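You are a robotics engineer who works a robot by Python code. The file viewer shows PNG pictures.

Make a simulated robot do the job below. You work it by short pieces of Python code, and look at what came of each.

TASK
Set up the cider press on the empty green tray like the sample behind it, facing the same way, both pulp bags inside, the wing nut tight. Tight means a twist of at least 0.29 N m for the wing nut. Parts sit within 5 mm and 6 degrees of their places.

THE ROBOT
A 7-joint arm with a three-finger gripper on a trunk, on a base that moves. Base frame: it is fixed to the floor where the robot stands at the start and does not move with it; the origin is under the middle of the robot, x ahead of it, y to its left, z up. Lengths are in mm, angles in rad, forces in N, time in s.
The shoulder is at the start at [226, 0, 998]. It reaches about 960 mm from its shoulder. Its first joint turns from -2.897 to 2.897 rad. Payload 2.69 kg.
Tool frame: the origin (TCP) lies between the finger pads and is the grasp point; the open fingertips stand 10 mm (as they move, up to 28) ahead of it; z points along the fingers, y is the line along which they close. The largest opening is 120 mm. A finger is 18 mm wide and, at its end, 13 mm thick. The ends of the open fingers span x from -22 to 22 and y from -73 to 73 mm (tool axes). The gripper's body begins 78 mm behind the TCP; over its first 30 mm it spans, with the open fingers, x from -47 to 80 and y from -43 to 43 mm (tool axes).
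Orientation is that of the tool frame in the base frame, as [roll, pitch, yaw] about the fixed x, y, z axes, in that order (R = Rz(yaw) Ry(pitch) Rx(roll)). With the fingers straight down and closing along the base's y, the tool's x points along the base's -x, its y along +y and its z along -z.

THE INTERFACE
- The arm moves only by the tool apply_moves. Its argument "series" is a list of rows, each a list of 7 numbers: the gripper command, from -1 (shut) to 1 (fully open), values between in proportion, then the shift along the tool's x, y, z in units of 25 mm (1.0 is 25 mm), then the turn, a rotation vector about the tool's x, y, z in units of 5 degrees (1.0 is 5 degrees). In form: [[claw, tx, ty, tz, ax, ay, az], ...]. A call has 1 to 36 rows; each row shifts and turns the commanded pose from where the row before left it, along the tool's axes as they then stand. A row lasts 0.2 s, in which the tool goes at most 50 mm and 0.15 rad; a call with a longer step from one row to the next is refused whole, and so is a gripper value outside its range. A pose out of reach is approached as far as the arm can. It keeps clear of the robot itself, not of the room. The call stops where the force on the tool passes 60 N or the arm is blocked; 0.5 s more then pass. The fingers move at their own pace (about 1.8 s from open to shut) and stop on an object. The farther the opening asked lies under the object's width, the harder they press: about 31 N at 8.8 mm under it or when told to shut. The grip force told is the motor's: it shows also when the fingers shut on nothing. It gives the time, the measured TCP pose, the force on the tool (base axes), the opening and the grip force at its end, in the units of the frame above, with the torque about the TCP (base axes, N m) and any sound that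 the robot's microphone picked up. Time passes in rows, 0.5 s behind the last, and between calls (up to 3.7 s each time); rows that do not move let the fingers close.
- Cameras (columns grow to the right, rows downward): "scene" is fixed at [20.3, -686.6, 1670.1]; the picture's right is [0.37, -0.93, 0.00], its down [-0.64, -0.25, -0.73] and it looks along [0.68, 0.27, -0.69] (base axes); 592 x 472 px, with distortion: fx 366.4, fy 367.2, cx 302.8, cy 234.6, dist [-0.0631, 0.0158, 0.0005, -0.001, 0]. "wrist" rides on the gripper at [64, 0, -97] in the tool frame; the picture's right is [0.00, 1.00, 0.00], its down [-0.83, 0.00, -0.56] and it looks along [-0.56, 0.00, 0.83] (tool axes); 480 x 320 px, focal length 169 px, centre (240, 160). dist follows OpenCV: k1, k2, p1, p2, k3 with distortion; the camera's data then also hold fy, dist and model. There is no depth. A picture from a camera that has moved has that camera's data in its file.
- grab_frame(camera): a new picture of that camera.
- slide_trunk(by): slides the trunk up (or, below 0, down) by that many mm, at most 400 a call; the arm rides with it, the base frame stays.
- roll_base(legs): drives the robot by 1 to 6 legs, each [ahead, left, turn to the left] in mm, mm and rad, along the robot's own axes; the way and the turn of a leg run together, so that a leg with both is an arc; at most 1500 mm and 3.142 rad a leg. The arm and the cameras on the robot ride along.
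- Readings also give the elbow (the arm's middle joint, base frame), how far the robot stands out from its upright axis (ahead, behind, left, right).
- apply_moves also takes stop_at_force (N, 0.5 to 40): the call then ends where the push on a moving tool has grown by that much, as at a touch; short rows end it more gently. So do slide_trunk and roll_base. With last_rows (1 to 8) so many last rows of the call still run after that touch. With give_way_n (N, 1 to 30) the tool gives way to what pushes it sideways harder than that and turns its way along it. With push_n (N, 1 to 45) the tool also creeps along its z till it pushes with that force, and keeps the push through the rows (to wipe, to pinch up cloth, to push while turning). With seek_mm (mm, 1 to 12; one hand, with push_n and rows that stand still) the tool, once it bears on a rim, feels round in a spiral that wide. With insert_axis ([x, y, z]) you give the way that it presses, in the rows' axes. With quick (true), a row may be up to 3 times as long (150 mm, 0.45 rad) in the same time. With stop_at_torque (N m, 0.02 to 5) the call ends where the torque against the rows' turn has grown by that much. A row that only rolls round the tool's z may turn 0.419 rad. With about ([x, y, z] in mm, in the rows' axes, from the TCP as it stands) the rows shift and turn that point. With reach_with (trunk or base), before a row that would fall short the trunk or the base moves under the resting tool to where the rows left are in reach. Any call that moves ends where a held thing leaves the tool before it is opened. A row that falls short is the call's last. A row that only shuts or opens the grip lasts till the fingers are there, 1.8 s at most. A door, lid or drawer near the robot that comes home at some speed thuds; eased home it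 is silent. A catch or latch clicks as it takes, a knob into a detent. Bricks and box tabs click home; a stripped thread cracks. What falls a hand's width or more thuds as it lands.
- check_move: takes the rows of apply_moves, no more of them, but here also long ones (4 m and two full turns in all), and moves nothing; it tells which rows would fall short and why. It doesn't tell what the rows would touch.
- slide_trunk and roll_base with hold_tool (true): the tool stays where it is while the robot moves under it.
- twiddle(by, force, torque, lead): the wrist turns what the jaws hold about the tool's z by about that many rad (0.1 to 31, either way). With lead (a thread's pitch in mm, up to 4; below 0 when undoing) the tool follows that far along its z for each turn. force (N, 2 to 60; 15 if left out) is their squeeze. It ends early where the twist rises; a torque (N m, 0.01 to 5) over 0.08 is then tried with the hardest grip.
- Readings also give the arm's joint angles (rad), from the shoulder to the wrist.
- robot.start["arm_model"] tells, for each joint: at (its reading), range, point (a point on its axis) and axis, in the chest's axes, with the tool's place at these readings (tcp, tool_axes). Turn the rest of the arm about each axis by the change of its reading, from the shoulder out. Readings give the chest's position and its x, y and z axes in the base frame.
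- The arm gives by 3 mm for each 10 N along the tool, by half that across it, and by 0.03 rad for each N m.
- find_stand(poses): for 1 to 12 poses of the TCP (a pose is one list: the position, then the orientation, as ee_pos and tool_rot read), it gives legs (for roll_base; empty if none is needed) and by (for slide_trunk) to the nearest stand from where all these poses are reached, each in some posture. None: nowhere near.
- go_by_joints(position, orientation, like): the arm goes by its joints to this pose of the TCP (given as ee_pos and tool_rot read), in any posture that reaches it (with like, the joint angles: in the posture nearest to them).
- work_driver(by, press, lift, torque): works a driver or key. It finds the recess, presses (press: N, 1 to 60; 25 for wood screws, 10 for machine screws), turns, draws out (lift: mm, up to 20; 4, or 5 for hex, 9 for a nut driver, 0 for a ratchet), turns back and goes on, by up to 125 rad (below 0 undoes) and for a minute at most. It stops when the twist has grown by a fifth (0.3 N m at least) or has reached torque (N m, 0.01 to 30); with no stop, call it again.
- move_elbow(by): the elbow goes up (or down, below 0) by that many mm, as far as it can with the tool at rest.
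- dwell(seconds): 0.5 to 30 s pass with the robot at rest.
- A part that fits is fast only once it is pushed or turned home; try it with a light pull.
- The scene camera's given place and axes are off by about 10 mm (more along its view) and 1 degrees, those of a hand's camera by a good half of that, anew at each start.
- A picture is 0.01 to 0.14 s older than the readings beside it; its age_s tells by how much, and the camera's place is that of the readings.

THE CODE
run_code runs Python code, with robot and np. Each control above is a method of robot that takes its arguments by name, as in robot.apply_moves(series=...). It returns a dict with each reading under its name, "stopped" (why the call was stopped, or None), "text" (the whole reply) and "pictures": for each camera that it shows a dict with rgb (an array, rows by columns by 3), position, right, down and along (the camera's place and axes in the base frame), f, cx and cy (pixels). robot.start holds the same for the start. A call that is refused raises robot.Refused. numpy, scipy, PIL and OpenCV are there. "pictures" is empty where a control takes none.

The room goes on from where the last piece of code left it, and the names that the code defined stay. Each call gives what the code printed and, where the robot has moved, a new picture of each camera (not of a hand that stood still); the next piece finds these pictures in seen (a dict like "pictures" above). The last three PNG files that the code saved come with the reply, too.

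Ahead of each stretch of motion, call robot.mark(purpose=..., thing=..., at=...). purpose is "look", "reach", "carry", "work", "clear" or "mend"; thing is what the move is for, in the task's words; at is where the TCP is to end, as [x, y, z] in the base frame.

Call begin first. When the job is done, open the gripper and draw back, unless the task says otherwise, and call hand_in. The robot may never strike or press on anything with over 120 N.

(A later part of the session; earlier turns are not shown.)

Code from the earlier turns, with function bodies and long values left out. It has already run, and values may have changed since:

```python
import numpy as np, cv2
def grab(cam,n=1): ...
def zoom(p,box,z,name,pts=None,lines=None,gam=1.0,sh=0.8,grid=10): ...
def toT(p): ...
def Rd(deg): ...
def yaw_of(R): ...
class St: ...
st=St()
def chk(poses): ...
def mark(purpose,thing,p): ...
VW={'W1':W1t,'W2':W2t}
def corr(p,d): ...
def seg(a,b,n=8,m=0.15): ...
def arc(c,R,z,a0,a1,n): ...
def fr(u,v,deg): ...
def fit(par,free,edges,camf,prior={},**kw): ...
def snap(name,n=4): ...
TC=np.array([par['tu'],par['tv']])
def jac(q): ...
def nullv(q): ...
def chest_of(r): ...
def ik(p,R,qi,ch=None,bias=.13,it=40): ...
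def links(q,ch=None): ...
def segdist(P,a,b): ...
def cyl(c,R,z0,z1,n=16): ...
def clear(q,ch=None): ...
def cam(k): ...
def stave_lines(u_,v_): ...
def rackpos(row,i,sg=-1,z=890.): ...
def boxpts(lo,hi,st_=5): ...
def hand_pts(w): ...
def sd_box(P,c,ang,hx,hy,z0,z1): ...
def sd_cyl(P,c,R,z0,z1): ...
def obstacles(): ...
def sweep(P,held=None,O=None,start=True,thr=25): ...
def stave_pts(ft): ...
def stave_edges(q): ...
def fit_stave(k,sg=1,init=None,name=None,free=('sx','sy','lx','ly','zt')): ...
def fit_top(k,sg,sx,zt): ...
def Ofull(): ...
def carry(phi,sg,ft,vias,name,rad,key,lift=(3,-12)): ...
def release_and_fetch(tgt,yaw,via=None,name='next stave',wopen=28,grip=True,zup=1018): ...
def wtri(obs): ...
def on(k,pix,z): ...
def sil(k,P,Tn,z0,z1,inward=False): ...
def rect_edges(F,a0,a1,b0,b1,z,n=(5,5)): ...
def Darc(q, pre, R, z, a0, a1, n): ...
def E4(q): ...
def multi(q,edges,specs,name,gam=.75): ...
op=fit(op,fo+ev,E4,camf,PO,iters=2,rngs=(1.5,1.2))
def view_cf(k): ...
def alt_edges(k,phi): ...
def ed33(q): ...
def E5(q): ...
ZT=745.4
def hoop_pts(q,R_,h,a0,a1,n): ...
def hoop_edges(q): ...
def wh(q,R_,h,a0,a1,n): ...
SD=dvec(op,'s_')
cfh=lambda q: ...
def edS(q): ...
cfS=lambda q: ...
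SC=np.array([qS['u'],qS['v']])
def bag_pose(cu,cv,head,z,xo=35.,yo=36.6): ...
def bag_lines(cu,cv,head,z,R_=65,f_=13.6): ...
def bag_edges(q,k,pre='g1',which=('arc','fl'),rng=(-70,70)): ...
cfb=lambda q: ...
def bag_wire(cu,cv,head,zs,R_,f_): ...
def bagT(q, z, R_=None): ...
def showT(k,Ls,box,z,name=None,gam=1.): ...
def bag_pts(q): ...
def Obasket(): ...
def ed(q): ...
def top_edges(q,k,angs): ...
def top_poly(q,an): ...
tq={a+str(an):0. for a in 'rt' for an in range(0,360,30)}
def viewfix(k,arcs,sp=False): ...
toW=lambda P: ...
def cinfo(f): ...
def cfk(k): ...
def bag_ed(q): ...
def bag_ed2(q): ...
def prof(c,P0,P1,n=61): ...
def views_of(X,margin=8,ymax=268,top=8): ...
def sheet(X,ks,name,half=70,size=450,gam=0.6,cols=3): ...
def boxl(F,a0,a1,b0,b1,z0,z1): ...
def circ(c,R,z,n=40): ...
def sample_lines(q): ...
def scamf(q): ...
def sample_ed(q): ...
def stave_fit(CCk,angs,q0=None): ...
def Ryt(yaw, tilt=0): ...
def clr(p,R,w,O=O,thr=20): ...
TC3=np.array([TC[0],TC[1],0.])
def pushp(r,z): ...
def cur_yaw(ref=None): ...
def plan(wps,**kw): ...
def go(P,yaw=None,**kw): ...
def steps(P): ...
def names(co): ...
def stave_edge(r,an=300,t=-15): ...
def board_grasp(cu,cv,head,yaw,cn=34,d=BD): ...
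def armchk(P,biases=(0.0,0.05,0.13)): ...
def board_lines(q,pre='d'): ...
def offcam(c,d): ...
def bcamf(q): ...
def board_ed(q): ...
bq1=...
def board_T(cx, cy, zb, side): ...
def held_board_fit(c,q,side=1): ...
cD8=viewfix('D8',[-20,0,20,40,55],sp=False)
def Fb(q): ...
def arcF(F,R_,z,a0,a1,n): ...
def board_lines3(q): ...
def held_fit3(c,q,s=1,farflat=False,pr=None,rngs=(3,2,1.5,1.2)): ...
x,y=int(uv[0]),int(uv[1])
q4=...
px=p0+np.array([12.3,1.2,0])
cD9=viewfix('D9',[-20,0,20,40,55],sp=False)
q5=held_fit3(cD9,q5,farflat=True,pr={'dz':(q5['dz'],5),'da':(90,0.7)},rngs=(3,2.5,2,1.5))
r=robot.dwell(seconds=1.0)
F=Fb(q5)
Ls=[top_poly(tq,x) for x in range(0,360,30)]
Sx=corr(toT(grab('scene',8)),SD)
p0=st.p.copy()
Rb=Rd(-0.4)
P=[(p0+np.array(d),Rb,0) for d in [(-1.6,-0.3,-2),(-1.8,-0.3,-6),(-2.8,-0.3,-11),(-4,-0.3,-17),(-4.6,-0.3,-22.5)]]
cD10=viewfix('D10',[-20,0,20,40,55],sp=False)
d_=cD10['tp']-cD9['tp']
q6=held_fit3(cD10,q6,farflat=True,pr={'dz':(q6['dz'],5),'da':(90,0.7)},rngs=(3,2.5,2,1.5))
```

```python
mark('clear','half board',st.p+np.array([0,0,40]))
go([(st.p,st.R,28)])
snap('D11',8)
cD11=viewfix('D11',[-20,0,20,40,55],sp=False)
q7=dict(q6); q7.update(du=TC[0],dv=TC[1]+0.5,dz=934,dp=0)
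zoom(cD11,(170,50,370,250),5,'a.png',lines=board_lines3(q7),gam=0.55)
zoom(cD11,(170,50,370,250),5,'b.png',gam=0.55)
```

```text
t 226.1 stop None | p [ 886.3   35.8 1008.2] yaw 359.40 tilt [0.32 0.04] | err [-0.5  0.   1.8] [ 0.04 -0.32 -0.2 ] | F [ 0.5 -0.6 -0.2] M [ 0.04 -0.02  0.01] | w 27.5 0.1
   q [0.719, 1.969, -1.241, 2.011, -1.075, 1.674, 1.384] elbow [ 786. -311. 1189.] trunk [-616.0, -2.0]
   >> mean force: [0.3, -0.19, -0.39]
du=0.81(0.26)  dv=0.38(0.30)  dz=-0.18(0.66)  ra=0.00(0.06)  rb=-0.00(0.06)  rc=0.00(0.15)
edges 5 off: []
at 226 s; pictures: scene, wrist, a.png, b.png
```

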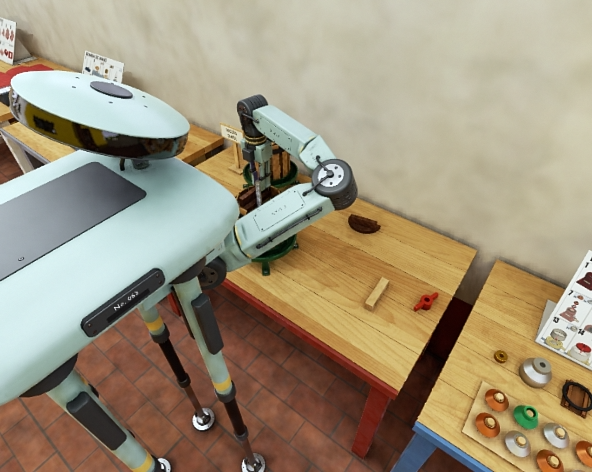

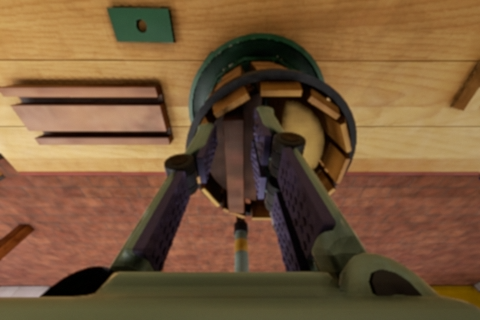

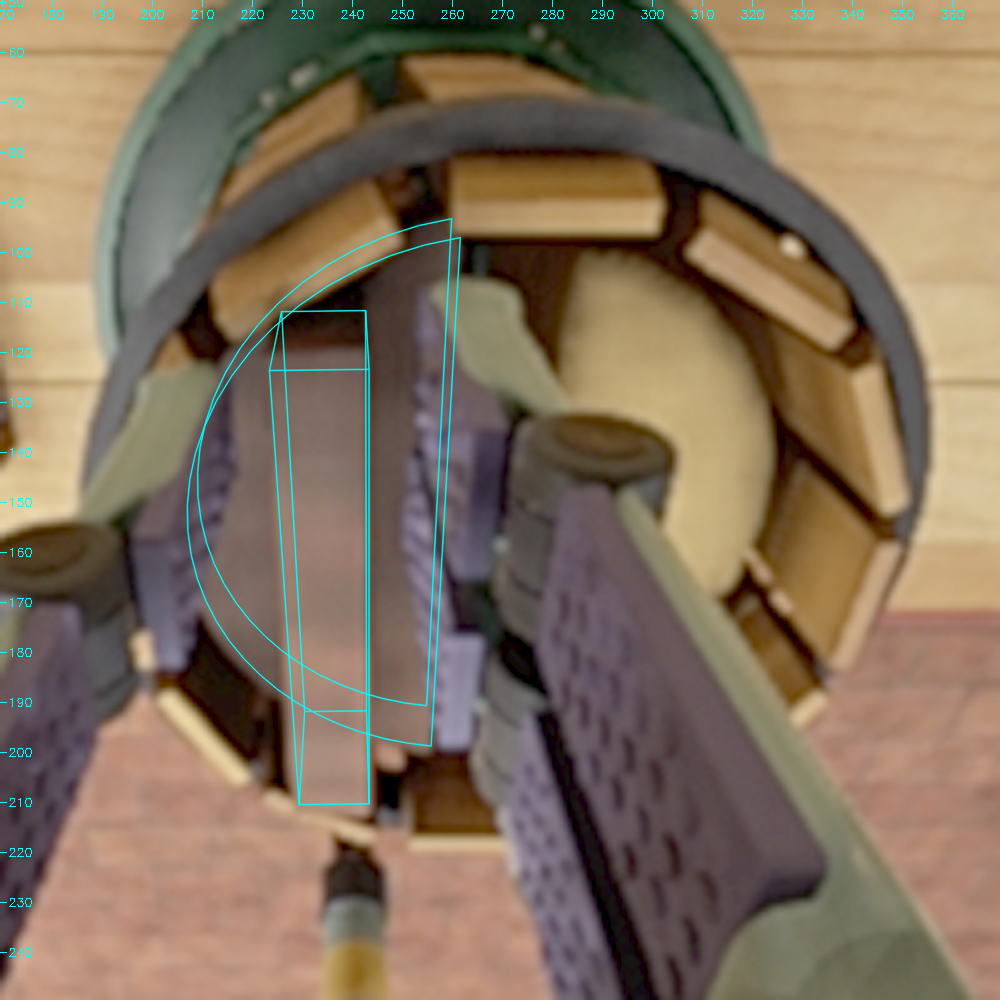

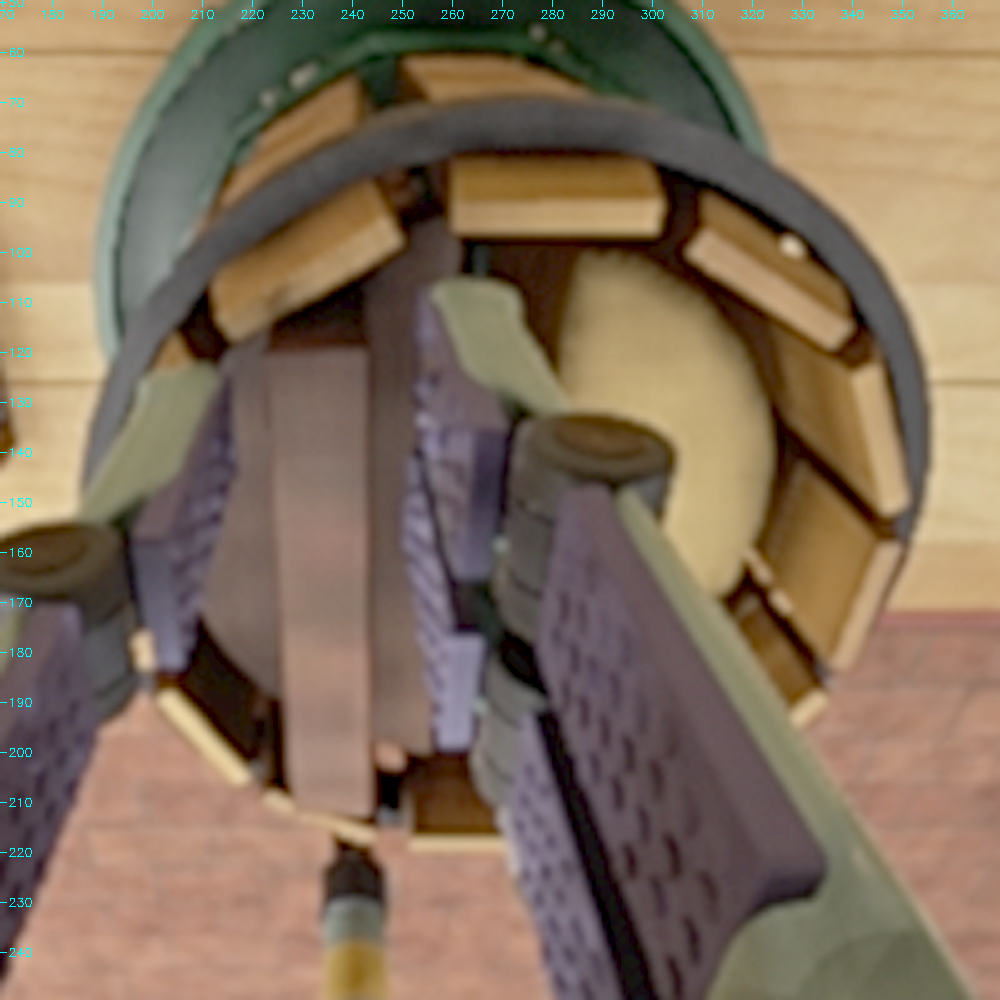

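```python
def seat_ed(key,s=1,pre=''):
    def ed(q):
        qq={**q,**{k_[len(pre):]:v_ for k_,v_ in q.items() if pre and k_.startswith(pre)}}
        F=Fb(qq); zt=q['dT']; zc=q['cH']; E=[]; R_=q['dR']; L=q['cL']; c0,c1=q['c0'],q['c1']
        def A(n,a,b,m=6): E.append((key,n,seg(F(*a),F(*b),m,0.1),{}))
        E.append((key,'arcF',arcF(F,R_,zt,s*22,s*42,6),{}))
        E.append((key,'arcF2',arcF(F,R_,zt,s*74,s*80,3),{}))
        A('cfar',(c0+1,s*L,zc),(c1-6,s*L,zc),4); A('cnear',(c0+1,-s*L,zc),(c1-1,-s*L,zc),4)
        A('c1',(c1,-s*40,zc),(c1,s*L,zc),10); A('c0',(c0,-s*40,zc),(c0,s*L,zc),10)
        return E
    return ed
q7.update(dz=938,du=TC[0]+3)
for free in (['du','dv','da','dz'],['du','dv','da','dz','dp']):
    q8=fit(dict(q7),free,seat_ed('D11'),lambda q:{'D11':cD11},{},rngs=(3,2,1.5,1.2),iters=4)
    print('rel',q8['du']-TC[0],q8['dv']-TC[1],'cleat top',q8['dz']+q8['cH'])
zoom(cD11,(190,80,290,230),7,'a.png',lines=board_lines3(q8),gam=0.55)
Sx=corr(toT(grab('scene',8)),SD)
zoom(Sx,(x-35,y-35,x+35,y+35),13,'c.png',gam=0.6,lines=board_lines3(q8)[2:])
```

```text
du=848.87(0.34)  dv=2.46(0.15)  da=90.77(0.32)  dz=940.99(0.39)
edges 6 off: ['D11/cfar:0.36', 'D11/c1:0.31', 'D11/c0:-0.46']
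rel 5.20820597272882 0.8888764846322188 cleat top 985.7083372593198
du=846.77(1.16)  dv=2.59(0.12)  da=90.94(0.28)  dz=938.46(1.36)  dp=1.17(0.62)
edges 6 off: ['D11/cfar:0.71']
rel 3.1048499597671935 1.0222514196476722 cleat top 983.172830422783
at 226 s; pictures: a.png, c.png
```

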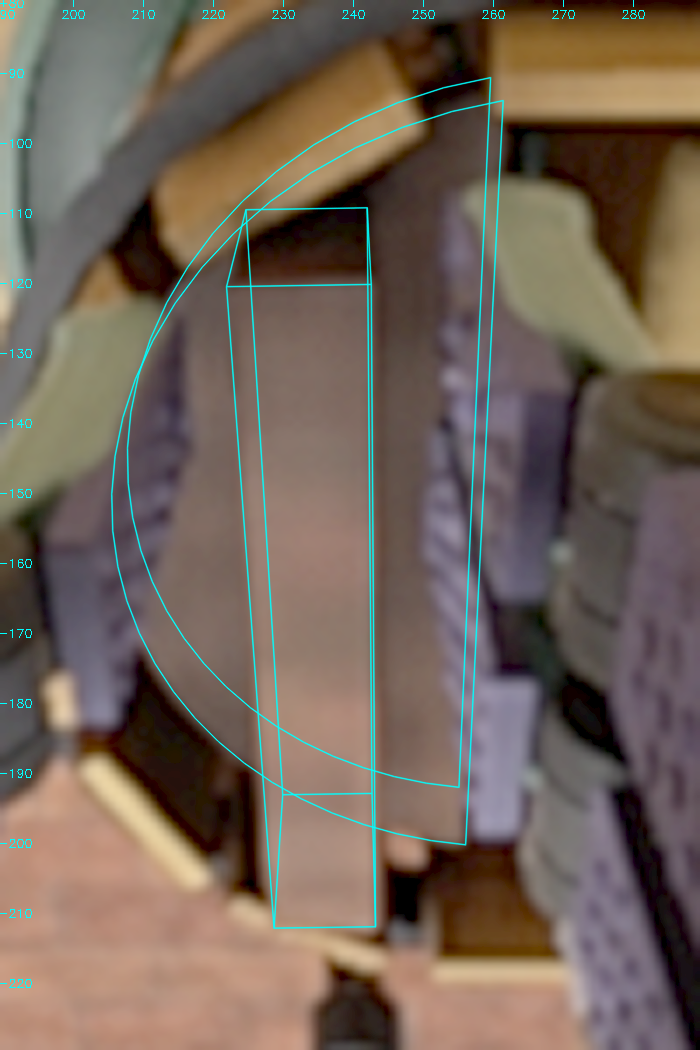

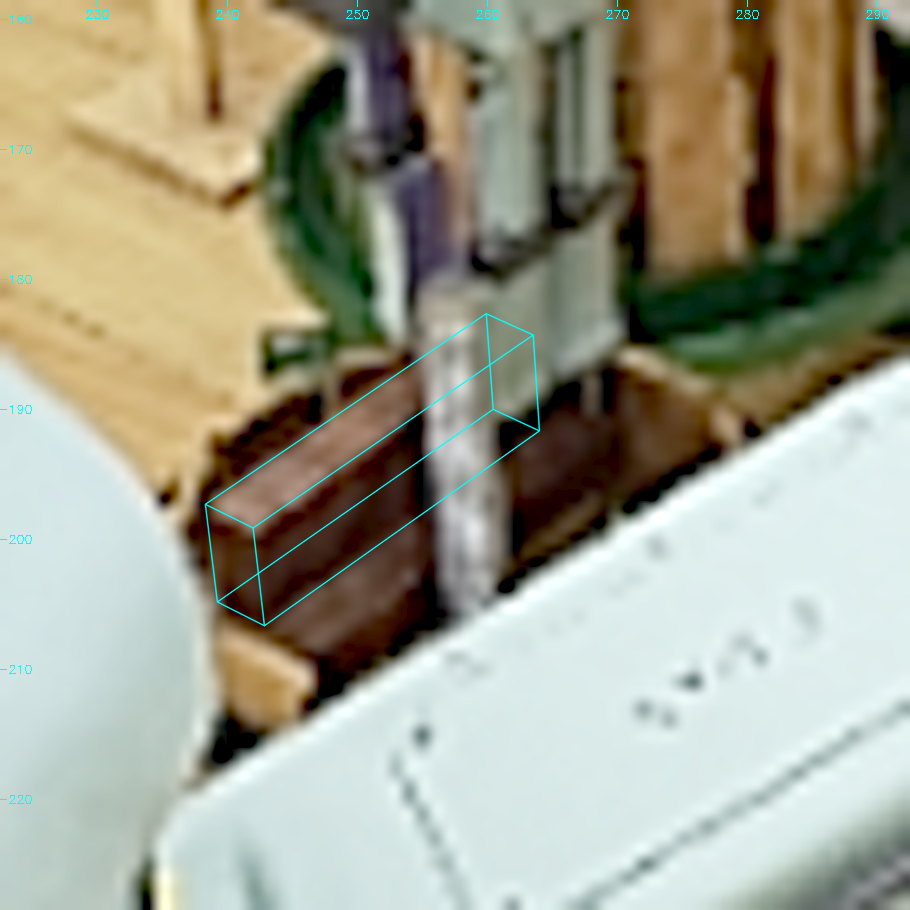

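```python
VW['SX']=Sx
def scene_local(Sx):
    def cf(q): return {'SX':offcam(Sx,[q['x'],q['y'],q['z']])}
    def ed(q):
        E=[]
        cp=Sx['position']; d=np.array([TC[0],TC[1],0])-cp; d[2]=0; d/=np.linalg.norm(d); s_=np.array([-d[1],d[0],0])
        for sg in (1,-1): E.append(('SX','sp%d'%sg,seg(TC3+sg*7.6*s_+[0,0,965],TC3+sg*7.6*s_+[0,0,1005],8,0.05),{}))
        E.append(('SX','rimS',arc(SC,119.1,812.8,200,260,10),{}))
        Pp=top_poly(tq,180); print if False else None
        F=fr(TC[0],TC[1],180); E.append(('SX','s180',seg(F(69.6,-12,974.5),F(69.6,12,974.5),6,0.1),{}))
        return E
    q=fit(dict(x=0,y=0,z=0),['x','y','z'],ed,cf,dict(x=(0,2),y=(0,2),z=(0,2)),rngs=(1.2,1,0.8))
    return cf(q)['SX']
Sl=scene_local(Sx)
def ed_joint(q):
    E=seat_ed('D11')(q); F=Fb(q); zc=q['cH']; L=q['cL']; c0,c1=q['c0'],q['c1']
    def A(n,a,b,m=6): E.append(('SX',n,seg(F(*a),F(*b),m,0.1),{}))
    A('c0',(c0,5,zc),(c0,L,zc),8); A('c1',(c1,5,zc),(c1,L,zc),8); A('end',(c0,L,zc),(c1,L,zc),3)
    return E
for free in (['du','dv','da','dz'],['du','dv','da','dz','dp']):
    q9=fit(dict(q8,dp=0),free,ed_joint,lambda q:{'D11':cD11,'SX':Sl},{},rngs=(2,1.5,1.0),iters=3)
    print('rel',q9['du']-TC[0],q9['dv']-TC[1],'cleat top',q9['dz']+q9['cH'])
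zoom(Sl,(x-30,y-25,x+25,y+25),18,'c.png',gam=0.6,lines=board_lines3(q9)[3:4]+Ls+[circ(TC,6,1040.2)])
```

```text
x=0.23(1.25)  y=0.71(1.35)  z=1.49(1.51)
edges 4 off: ['SX/sp-1:none', 'SX/rimS:-0.35']
du=848.60(0.28)  dv=2.49(0.14)  da=90.68(0.30)  dz=940.60(0.26)
edges 9 off: ['D11/cfar:0.30', 'D11/c1:0.31', 'D11/c0:-0.42']
rel 4.935727291194098 0.9167279785340023 cleat top 985.3180452603194
du=848.03(0.42)  dv=2.55(0.13)  da=90.89(0.30)  dz=940.00(0.42)  dp=0.52(0.28)
edges 9 off: ['D11/cfar:0.45', 'D11/c0:-0.34']
rel 4.363568250818616 0.9750544260946434 cleat top 984.7199966439758
at 226 s; pictures: c.png
```

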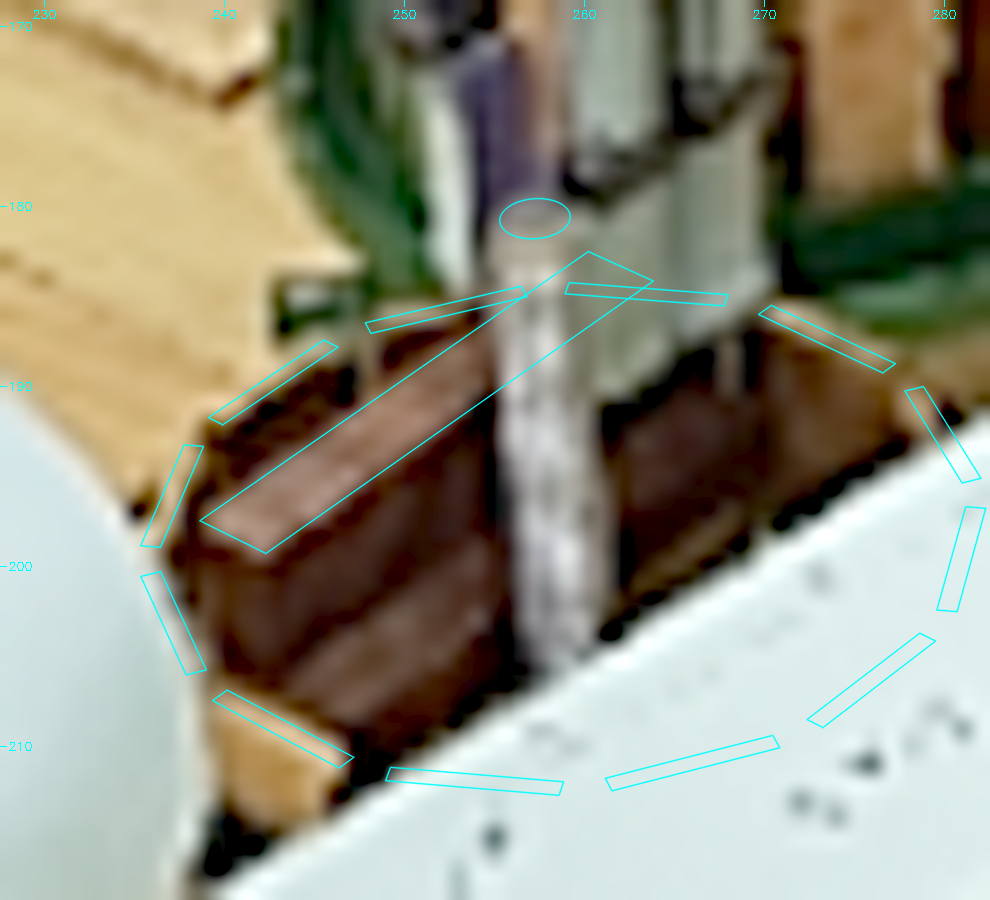

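```python
p0=st.p.copy(); print(p0,yaw_of(st.R))
Rb=Rd(0.2)
pa=p0+np.array([0,0.6,-3.6]); pb=pa+np.array([-4.8,0,0.3])
mark('mend','half board',pb)
go([(pa,Rb,22),(pa,Rb,10),(pa+np.array([-2.4,0,0.3]),Rb,10),(pb,Rb,10)],yaw=0)
snap('D12',8)
cD12=viewfix('D12',[-20,0,20,40,55],sp=False)
q10=dict(q9,du=TC[0],dp=0,da=90)
q10=fit(q10,['du','dv','da','dz'],seat_ed('D12'),lambda q:{'D12':cD12},{'dz':(940.3,0.7)},rngs=(3,2,1.5,1.2),iters=4)
print('rel',q10['du']-TC[0],q10['dv']-TC[1],'cleat top',q10['dz']+q10['cH'])
zoom(cD12,(190,80,290,230),7,'a.png',lines=board_lines3(q10),gam=0.55)
```

```text
[ 886.791   35.764 1006.45 ] 359.6
t 227.3 stop None | p [ 882.    36.5 1005.4] yaw 0.40 tilt [0.46 0.09] | err [-0.   0.1  2.2] [ 0.09 -0.46  0.2 ] | F [ 0.2 -0.5  0.1] M [-0.01  0.01  0.03] | w 16.1 20.0
   q [0.723, 1.965, -1.237, 2.028, -1.075, 1.669, 1.381] elbow [ 784. -307. 1188.] trunk [-616.0, -2.0]
du=0.30(0.25)  dv=0.08(0.29)  dz=-0.04(0.63)  ra=0.00(0.06)  rb=-0.00(0.06)  rc=0.00(0.15)
edges 5 off: []
du=843.79(0.24)  dv=2.17(0.12)  da=90.27(0.27)  dz=940.25(0.32)
edges 6 off: ['D12/arcF2:none', 'D12/cfar:0.30']
rel 0.13320756886412255 0.5998578684213667 cleat top 984.9669992215458
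at 227 s; pictures: scene, wrist, a.png
```

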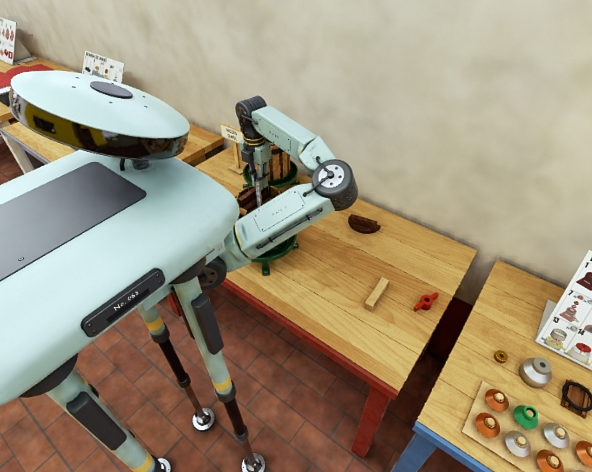

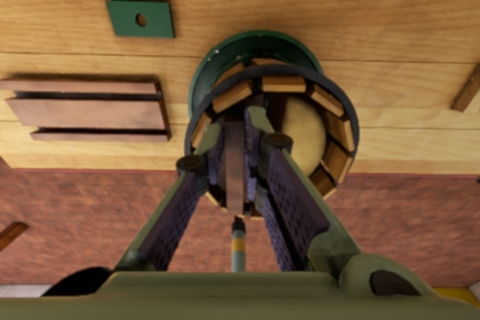

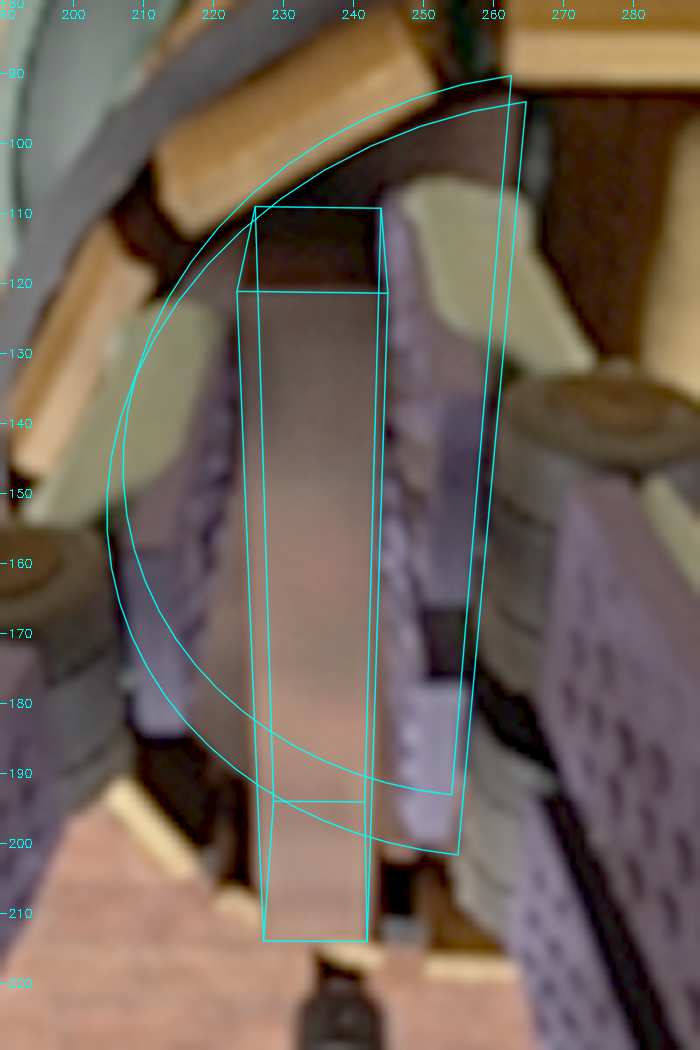

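```python
y2=op['d2a']+90-360
g2=board_grasp(op['d2u']-1.6,op['d2v']-0.2,op['d2a'],y2,cn=33.8,d=26); print(g2,y2)
p0=st.p.copy()
mark('clear','half board',p0+np.array([10,0,40]))
go([(p0,st.R,27)])
P=plan([((p0[0]+2,p0[1],1030),0,29),((950,20,1052),-8,34),((1120,-190,990),-62,40),((g2[0],g2[1],900),y2,40),((g2[0],g2[1],850),y2,40)],rad=40)
steps(P); sweep(P,None,Obasket()); armchk(P+[(np.array([g2[0],g2[1],800]),Rd(y2),40)],(0.0,0.05))
for p,R,w in P[:6]: print(p.round(0),round(yaw_of(R)),round(w))
chk(P+[(np.array([g2[0],g2[1],800]),Rd(y2),40)])
```

```text
[1166.967 -247.267] -77.69061769191444
t 228.1 stop None | p [ 882.    36.3 1005.4] yaw 0.39 tilt [0.44 0.04] | err [ 0.  -0.   2.3] [ 0.04 -0.44  0.19] | F [-0.2 -0.5  0.7] M [-0.04 -0.    0.02] | w 26.9 0.1
   q [0.723, 1.965, -1.237, 2.028, -1.075, 1.67, 1.381] elbow [ 784. -307. 1188.] trunk [-616.0, -2.0]
   >> mean force: [-0.07, 0.1, 0.08]
rows 14 max step 40.6 max turn 7.9
clearance {'spindle': (8.0, 1), 's0': (11.8, 1), 's30': (9.9, 1), 's90': (19.2, 1), 's60': (8.9, 1), 'hoop': (21.9, 1)}
bias 0.0 {'spindle': 147, 'basket': 147, 'sample': 288, 'rack': 323} q [ 0.7   1.49 -1.43  1.03 -1.72  1.65  1.66] elbow [ 814. -322. 1011.] err 0.0
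bias 0.05 {'spindle': 156, 'basket': 153, 'sample': 288, 'rack': 323} q [ 0.7   1.63 -1.68  1.03 -1.46  1.51  1.66] elbow [ 814. -322. 1054.] err 0.0
[ 885.   36. 1023.] 360 29
[ 920.   27. 1042.] 356 32
[ 955.    9. 1047.] 349 34
[ 982.  -20. 1040.] 342 35
[1007.  -51. 1031.] 334 36
[1032.  -81. 1022.] 326 37
every row is in reach
at 228 s; pictures: scene, wrist
```

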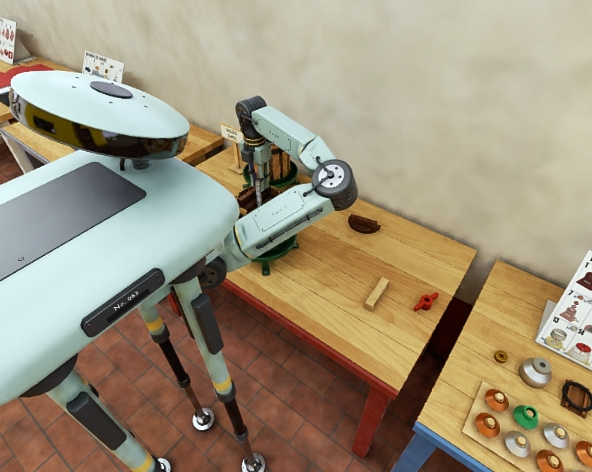

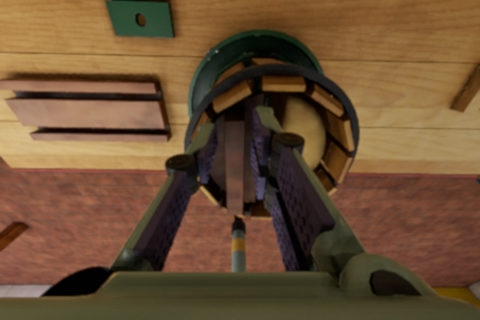

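```python
go(P[:2])
snap('D13',8)
mark('reach','half board',np.array([g2[0],g2[1],804]))
go(P[2:],yaw=y2)
snap('D14',8)
cD13=viewfix('D13',[-40,-20,0,20,40],sp=False)
zoom(cD13,(170,70,350,230),6,'a.png',lines=Ls+board_lines3(q10)[3:4],gam=0.6)
bq2=dict(bq1,du=op['d2u']-1.6,dv=op['d2v']-0.2,da=op['d2a'],dz=ZT,dp=0,dr=0)
zoom(cam('D14'),(160,50,320,210),6,'b.png',lines=board_lines3(bq2),gam=0.6)
```

```text
t 229.1 stop None | p [ 919.7   26.5 1043.6] yaw 355.57 tilt [ 0.02 -0.03] | err [ 0.1 -0.9  1.8] [-0.03 -0.02 -0.1 ] | F [ 0.7  0.8 -0.7] M [ 0.01 -0.05  0.01] | w 31.8 0.0
   q [0.705, 2.009, -1.236, 1.857, -1.049, 1.738, 1.337] elbow [ 781. -300. 1203.] trunk [-616.0, -2.0]
t 232.0 stop None | p [1166.8 -246.6  852.3] yaw 282.47 tilt [0.07 0.01] | err [-0.1  0.7  2.3] [ 0.01 -0.07  0.17] | F [-0.7 -0.6 -0.4] M [ 0.06 -0.    0.01] | w 39.4 0.2
   q [0.696, 1.735, -1.71, 1.021, -1.358, 1.538, 1.651] elbow [ 810. -319. 1091.] trunk [-616.0, -2.0]
du=0.60(0.27)  dv=0.62(0.38)  dz=-0.35(0.76)  ra=0.00(0.06)  rb=-0.00(0.06)  rc=-0.01(0.15)
edges 5 off: []
at 232 s; pictures: scene, wrist, a.png, b.png
```

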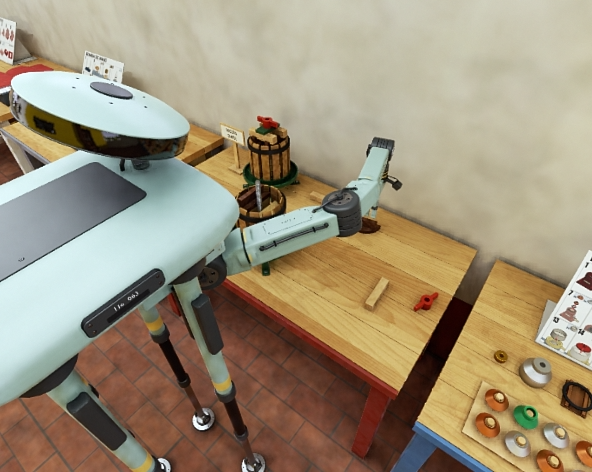

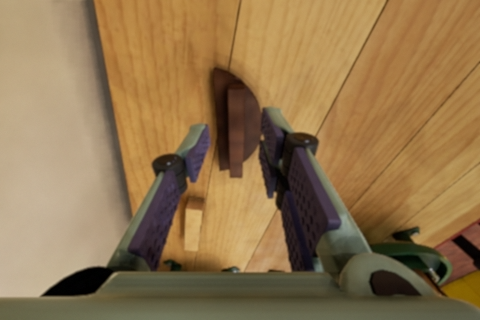

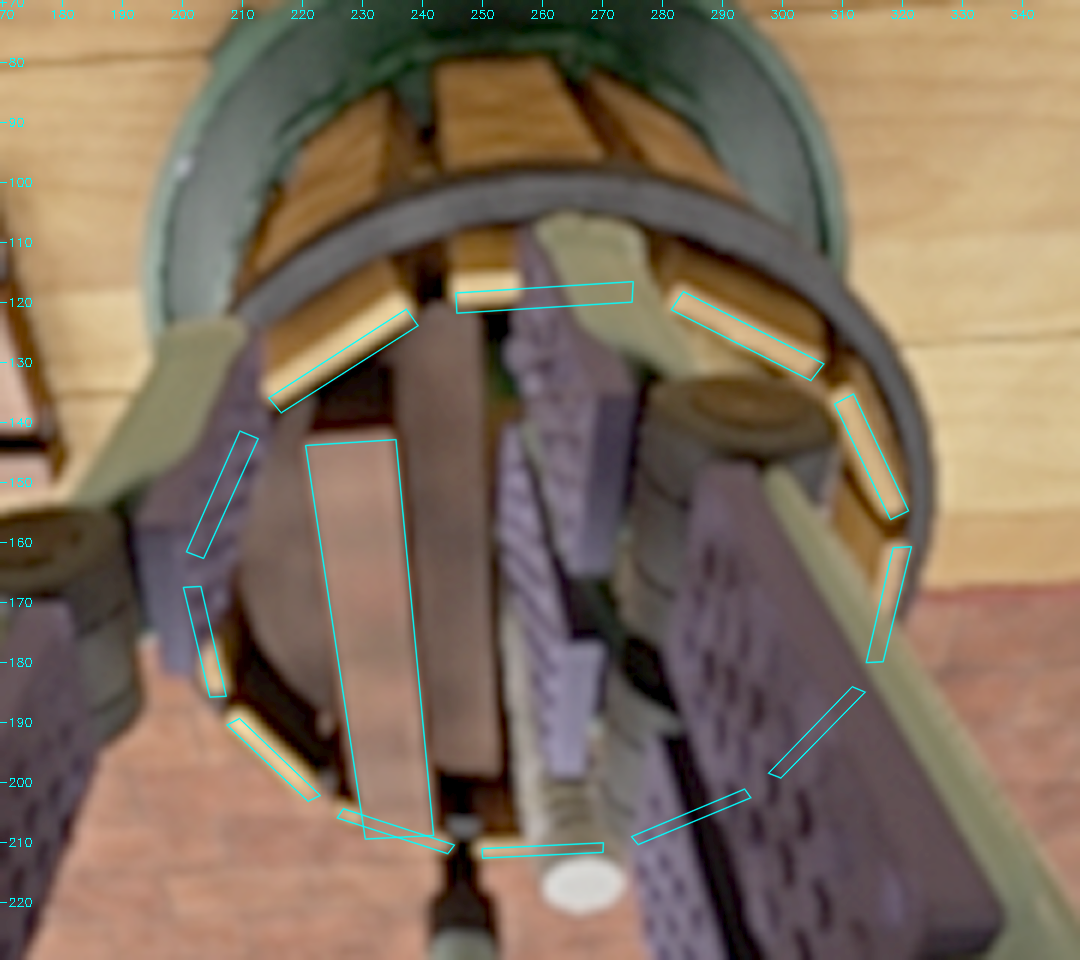

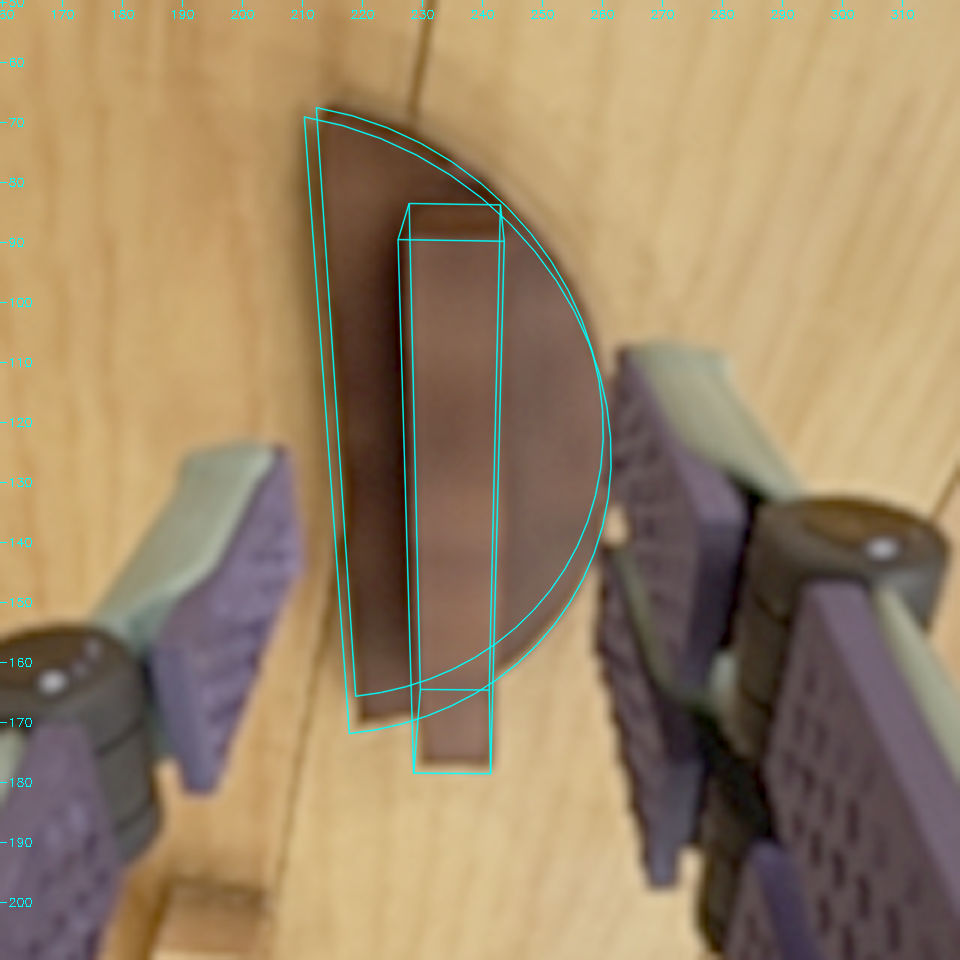

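```python
def loose_ed(key,s):
    def ed(q):
        F=Fb(q); zt=q['dT']; zc=q['cH']; E=[]; R_=q['dR']; L=q['cL']; c0,c1=q['c0'],q['c1']
        def A(n,a,b,m=6): E.append((key,n,seg(F(*a),F(*b),m,0.1),{}))
        A('flat',(q['d0'],-62,zt),(q['d0'],62,zt),14)
        E.append((key,'arcN',arcF(F,R_,0,-s*78,-s*52,6),{})); E.append((key,'arcM',arcF(F,R_,zt,s*10,s*42,8),{}))
        A('cfar',(c0+1,s*L,zc),(c1-1,s*L,zc),4); A('cnear',(c0+1,-s*L,zc),(c1-1,-s*L,zc),4)
        A('c0',(c0,-L,zc),(c0,L,zc),12)
        return E
    return ed
c14=cam('D14')
bq2=fit(bq2,['du','dv','da'],loose_ed('D14',-1),lambda q:{'D14':c14},{},rngs=(2,1.5,1.2))
err=st.mp-st.p; yb=bq2['da']+90-360
g=board_grasp(bq2['du'],bq2['dv'],bq2['da'],yb,cn=33.8,d=26)
gz=ZT+44.3-12+27
tg=np.array([g[0],g[1],gz])-err*np.array([0.3,0.5,1]); print(tg,err,yb)
Rb=Rd(yb)
P=[(np.array([tg[0],tg[1],z]),Rb,w) for z,w in [(828,34),(809,30),(tg[2],28),(tg[2],28)]]
go(P,yaw=yb)
print(st.mp-np.array([g[0],g[1],gz]))
snap('D15',4)
zoom(cam('D15'),(160,60,320,230),6,'a.png',lines=board_lines3(bq2),gam=0.6)
```

```text
du=1193.27(0.12)  dv=-215.95(0.13)  da=191.97(0.23)
edges 6 off: ['D14/arcM:0.33', 'D14/cfar:0.34', 'D14/cnear:-0.63']
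[1165.64  -248.743  802.411] [-0.143  0.705  2.289] -78.03030399736798
t 232.9 stop None | p [1166.9 -248.2  805.2] yaw 282.23 tilt [-0.02  0.01] | err [1.2 0.6 2.8] [0.01 0.02 0.26] | F [-0.5  0.1  0.3] M [ 0.03 -0.    0.01] | w 27.6 0.1
   q [0.696, 1.674, -1.747, 1.026, -1.389, 1.475, 1.658] elbow [ 813. -322. 1069.] trunk [-616.0, -2.0]
[1.272 0.24  0.496]
at 233 s; pictures: scene, wrist, a.png
```

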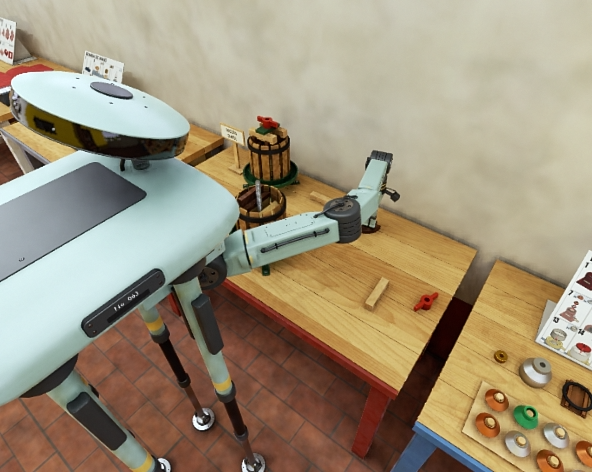

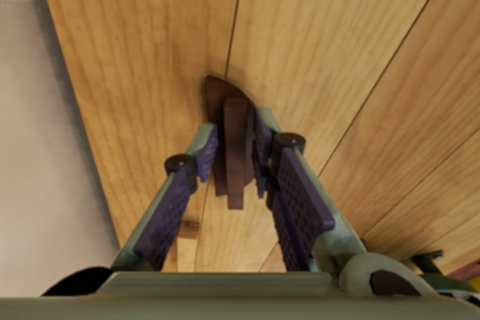

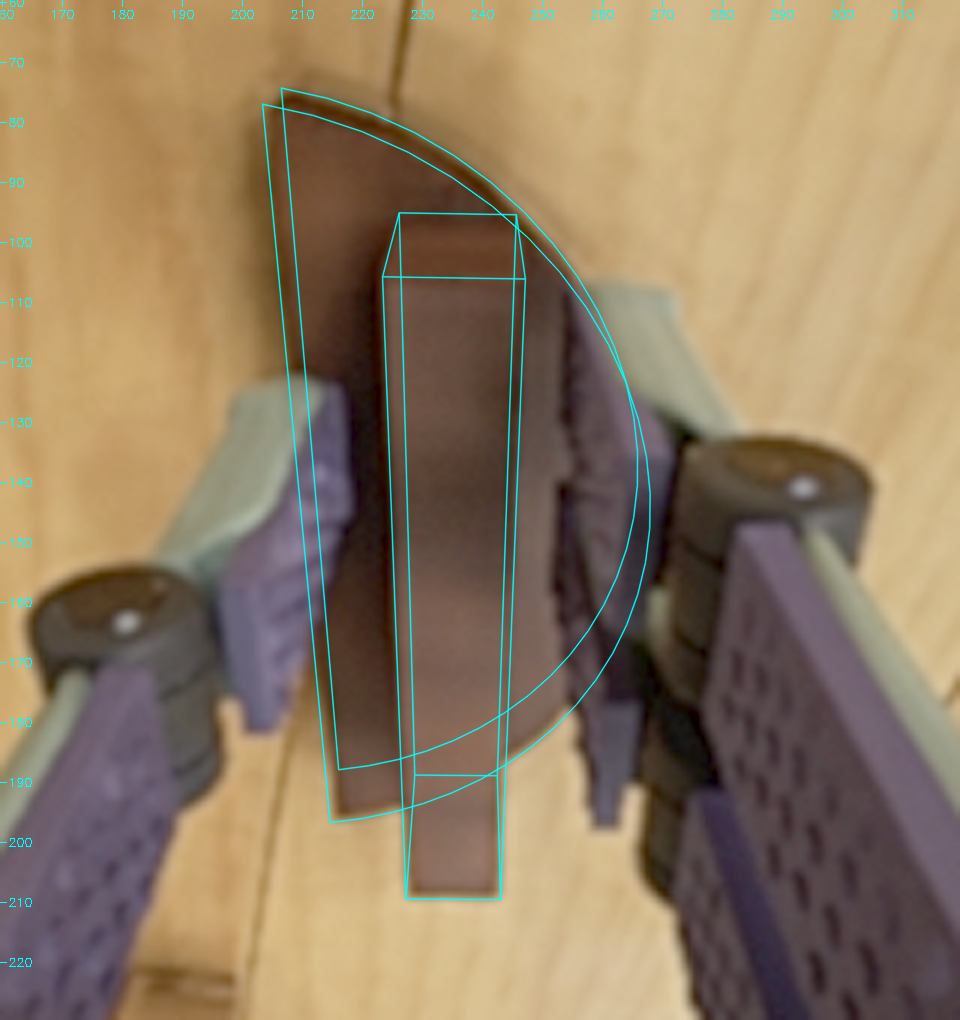

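```python
go([(st.p+np.array([-0.5,0,-0.8]),Rb,0)])
HB2=board_T(-26,-33.8,60,-1)
hov=np.array([TC[0]+26,TC[1]-33.8-5,1046])
p0=st.p.copy()
P=plan([((p0[0],p0[1],850),yb,0),((1075,-150,1040),-22,0),((985,-68,1058),0,0),((888,-54,1050),0,0),(hov,0,0)],rad=40)
steps(P); sweep(P,HB2,Obasket()); armchk(P,(0.05,))
for p,R,w in P: print(p.round(0),round(yaw_of(R)),round(w))
```

```text
t 233.9 stop None | p [1165.5 -248.9  804.8] yaw 282.23 tilt [-0.12 -0.02] | err [ 0.3 -0.1  3.2] [-0.02  0.12  0.26] | F [0.1 0.9 0. ] M [0.   0.02 0.02] | w 16.0 30.7
   q [0.7, 1.674, -1.747, 1.031, -1.391, 1.475, 1.66] elbow [ 815. -323. 1067.] trunk [-616.0, -2.0]
rows 15 max step 40.4 max turn 7.9
clearance {'spindle': (5.5, 15), 's0': (12.8, 15), 's330': (12.1, 15), 's300': (12.0, 15), 's270': (12.0, 15), 's240': (12.0, 15), 's210': (12.1, 15), 's180': (12.8, 15)}
bias 0.05 {'spindle': 190, 'basket': 157, 'sample': 330, 'rack': 373} q [ 0.93  1.95 -1.08  2.05 -1.    1.79  1.27] elbow [ 738. -360. 1184.] err 0.0
[1165. -249.  822.] 282 0
[1159. -242.  861.] 286 0
[1146. -228.  891.] 294 0
[1133. -214.  917.] 302 0
[1120. -200.  944.] 310 0
[1108. -186.  971.] 318 0
[1095. -172.  998.] 326 0
[1081. -157. 1023.] 333 0
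[1060. -136. 1041.] 341 0
[1031. -110. 1049.] 349 0
[1000.  -84. 1054.] 356 0
[ 964.  -66. 1056.] 360 0
[ 924.  -59. 1053.] 0 0
[ 885.  -50. 1049.] 0 0
[ 870.  -37. 1046.] 0 0
at 234 s; pictures: scene, wrist
```

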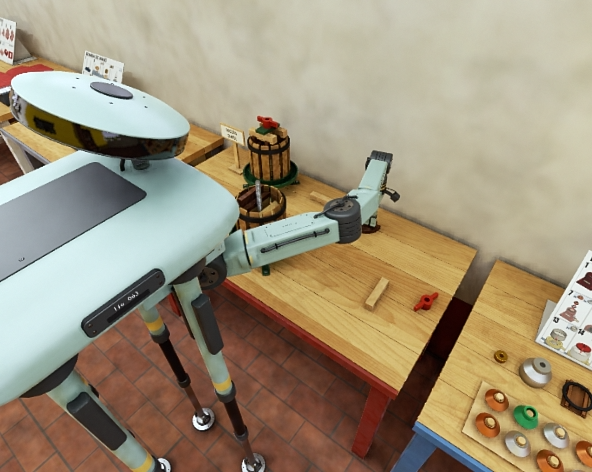

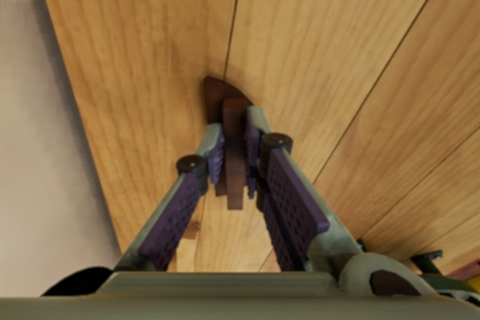

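```python
mark('carry','half board',np.array([hov[0],TC[1]-33.8,1004]))
go(P,yaw=0)
snap('D16',8)
c16=viewfix('D16',[-55,-40,-20,0,20],sp=False)
tp=c16['tp']
qb=dict(bq2,du=tp[0]-26,dv=tp[1]+33.8,da=270,dz=tp[2]-59.5,dp=0)
def held2_ed(key):
    s=-1
    def ed(q):
        F=Fb(q); zt=q['dT']; zc=q['cH']; E=[]; R_=q['dR']; L=q['cL']; c0,c1=q['c0'],q['c1']
        def A(n,a,b,m=6): E.append((key,n,seg(F(*a),F(*b),m,0.1),{}))
        A('flat',(q['d0'],-s*63,zt),(q['d0'],-s*35,zt),6)
        E.append((key,'arcN',arcF(F,R_,0,-s*79,-s*42,10),{}))
        A('cfar',(c0+1,s*L,zc),(c1-1,s*L,zc),4); A('cnear',(c0+1,-s*L,zc),(c1-1,-s*L,zc),4)
        A('c1',(c1,s*30,zc),(c1,s*L,zc),5); A('c0',(c0,-s*20,zc),(c0,s*L,zc),10)
        return E
    return ed
qb=fit(qb,['du','dv','da','dz'],held2_ed('D16'),lambda q:{'D16':c16},{'dz':(qb['dz'],1.5),'da':(270,0.7)},rngs=(2.5,1.5,1.2))
print('rel',qb['du']-TC[0],qb['dv']-TC[1],'tp rel',tp-TC3)
zoom(c16,(130,40,330,230),5.5,'a.png',lines=board_lines3(qb)+Ls+[circ(TC,6,1040.2)],gam=0.6)
```

```text
t 237.3 stop None | p [ 870.4  -37.1 1047.6] yaw 0.13 tilt [ 0.23 -0.03] | err [0.8 0.1 1.6] [-0.03 -0.23  0.13] | F [ 0.6  0.8 -0.5] M [-0.03  0.01  0.01] | w 16.0 30.6
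   q [0.97, 2.026, -1.121, 2.051, -0.96, 1.714, 1.218] elbow [ 721. -359. 1211.] trunk [-616.0, -2.0]
du=0.87(0.30)  dv=-0.12(0.34)  dz=-0.40(0.79)  ra=-0.01(0.06)  rb=-0.00(0.06)  rc=-0.00(0.15)
edges 5 off: []
du=844.11(0.14)  dv=-4.63(0.08)  da=269.99(0.11)  dz=987.81(0.25)
edges 6 off: []
rel 0.447556426288088 -6.196752097504179 tp rel [  26.754  -38.693 1047.6  ]
at 237 s; pictures: scene, wrist, a.png
```

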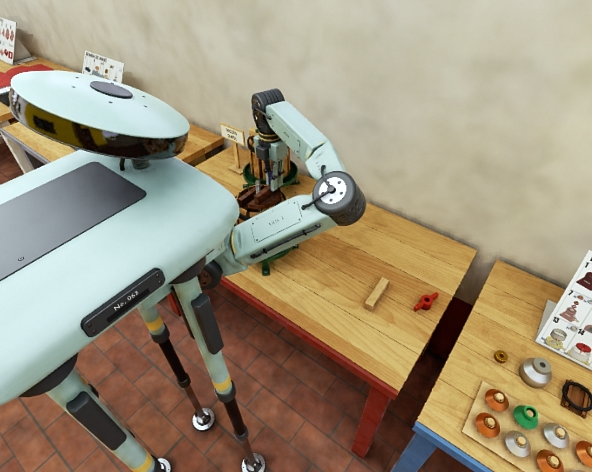

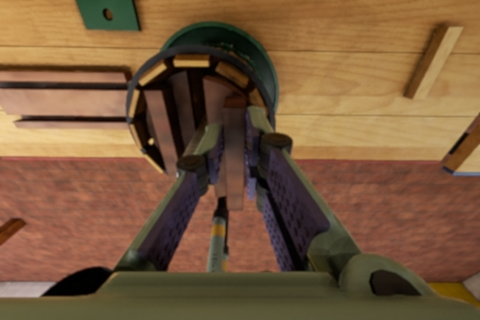

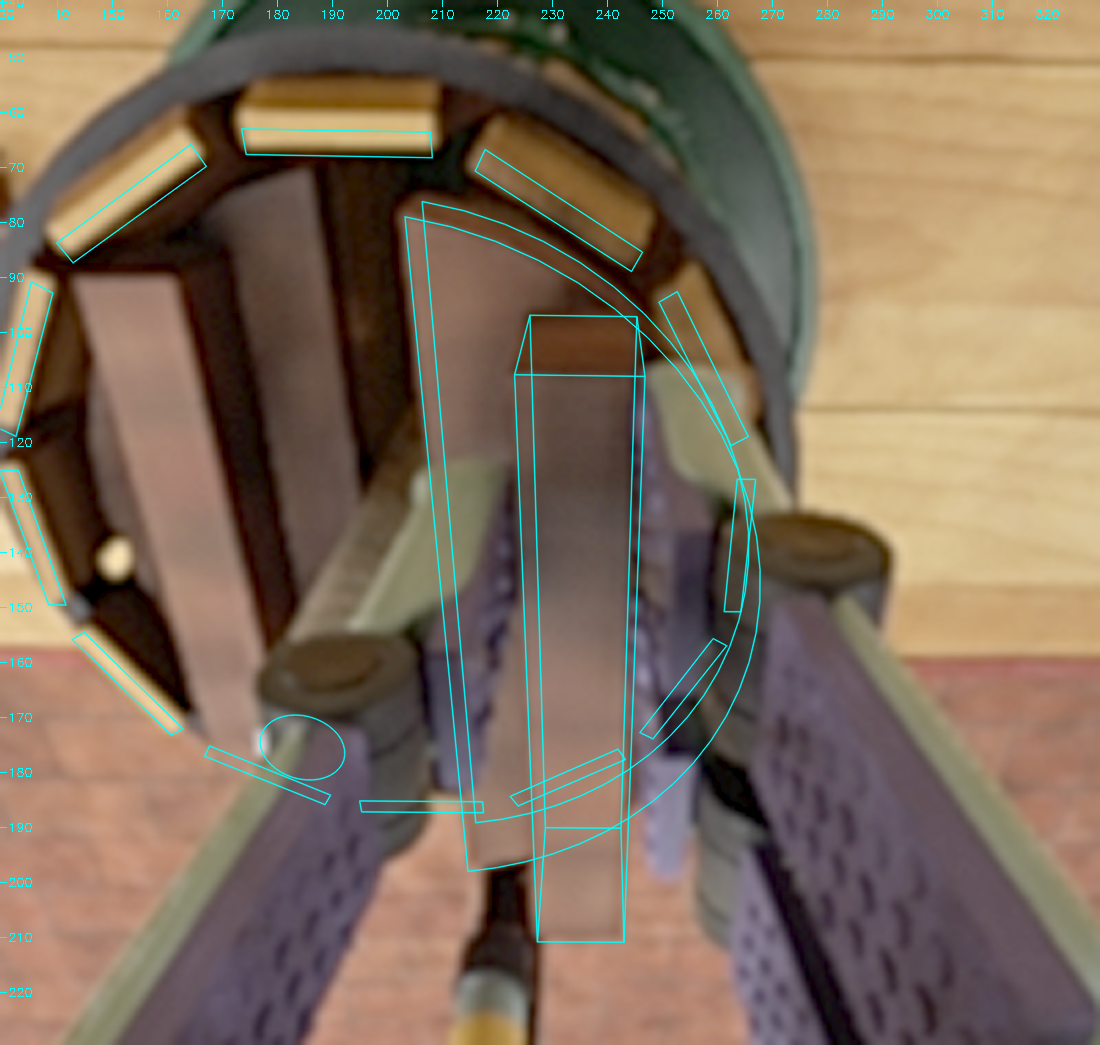

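```python
p0=st.p.copy(); Rb=Rd(-0.1)
go([(p0+np.array([-0.5,2.6,-3]),Rb,0),(p0+np.array([-0.6,3.7,-6.5]),Rb,0),(p0+np.array([-0.6,3.7,-9.5]),Rb,0)],yaw=0)
def check2(key,prev_q,prev_c):
    snap(key,8)
    c_=viewfix(key,[-55,-40,-20,0,20],sp=False)
    d_=c_['tp']-prev_c['tp']; q=dict(prev_q,du=prev_q['du']+d_[0],dv=prev_q['dv']+d_[1],dz=prev_q['dz']+d_[2])
    q=fit(q,['du','dv','da','dz','dp'],held2_ed(key),lambda q:{key:c_},{'dz':(q['dz'],1.5),'da':(270,0.7),'dp':(0,1)},rngs=(2.5,1.5,1.2))
    print('rel',q['du']-TC[0],q['dv']-TC[1],'tp rel',c_['tp']-TC3)
    zoom(c_,(130,40,330,230),5.5,'a.png',lines=board_lines3(q)+Ls+[circ(TC,6,1040.2)],gam=0.6)
    return q,c_
qb17,c17=check2('D17',qb,c16)
```

```text
t 238.3 stop None | p [ 869.8  -32.5 1038. ] yaw 359.99 tilt [0.23 0.11] | err [0.7 1.  1.5] [ 0.11 -0.23  0.09] | F [-0.4 -0.6 -1.4] M [-0.01 -0.04  0.  ] | w 16.0 30.7
   q [0.963, 2.021, -1.138, 2.07, -0.97, 1.691, 1.236] elbow [ 724. -358. 1209.] trunk [-616.0, -2.0]
du=0.15(0.30)  dv=-0.44(0.33)  dz=-0.60(0.92)  ra=-0.01(0.06)  rb=0.00(0.06)  rc=0.00(0.15)
edges 5 off: []
du=843.03(0.21)  dv=-0.20(0.08)  da=269.97(0.11)  dz=977.40(0.35)  dp=0.40(0.18)
edges 6 off: []
rel -0.6330591837665906 -1.7746332520327737 tp rel [  26.146  -34.063 1037.965]
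at 238 s; pictures: scene, wrist, a.png
```

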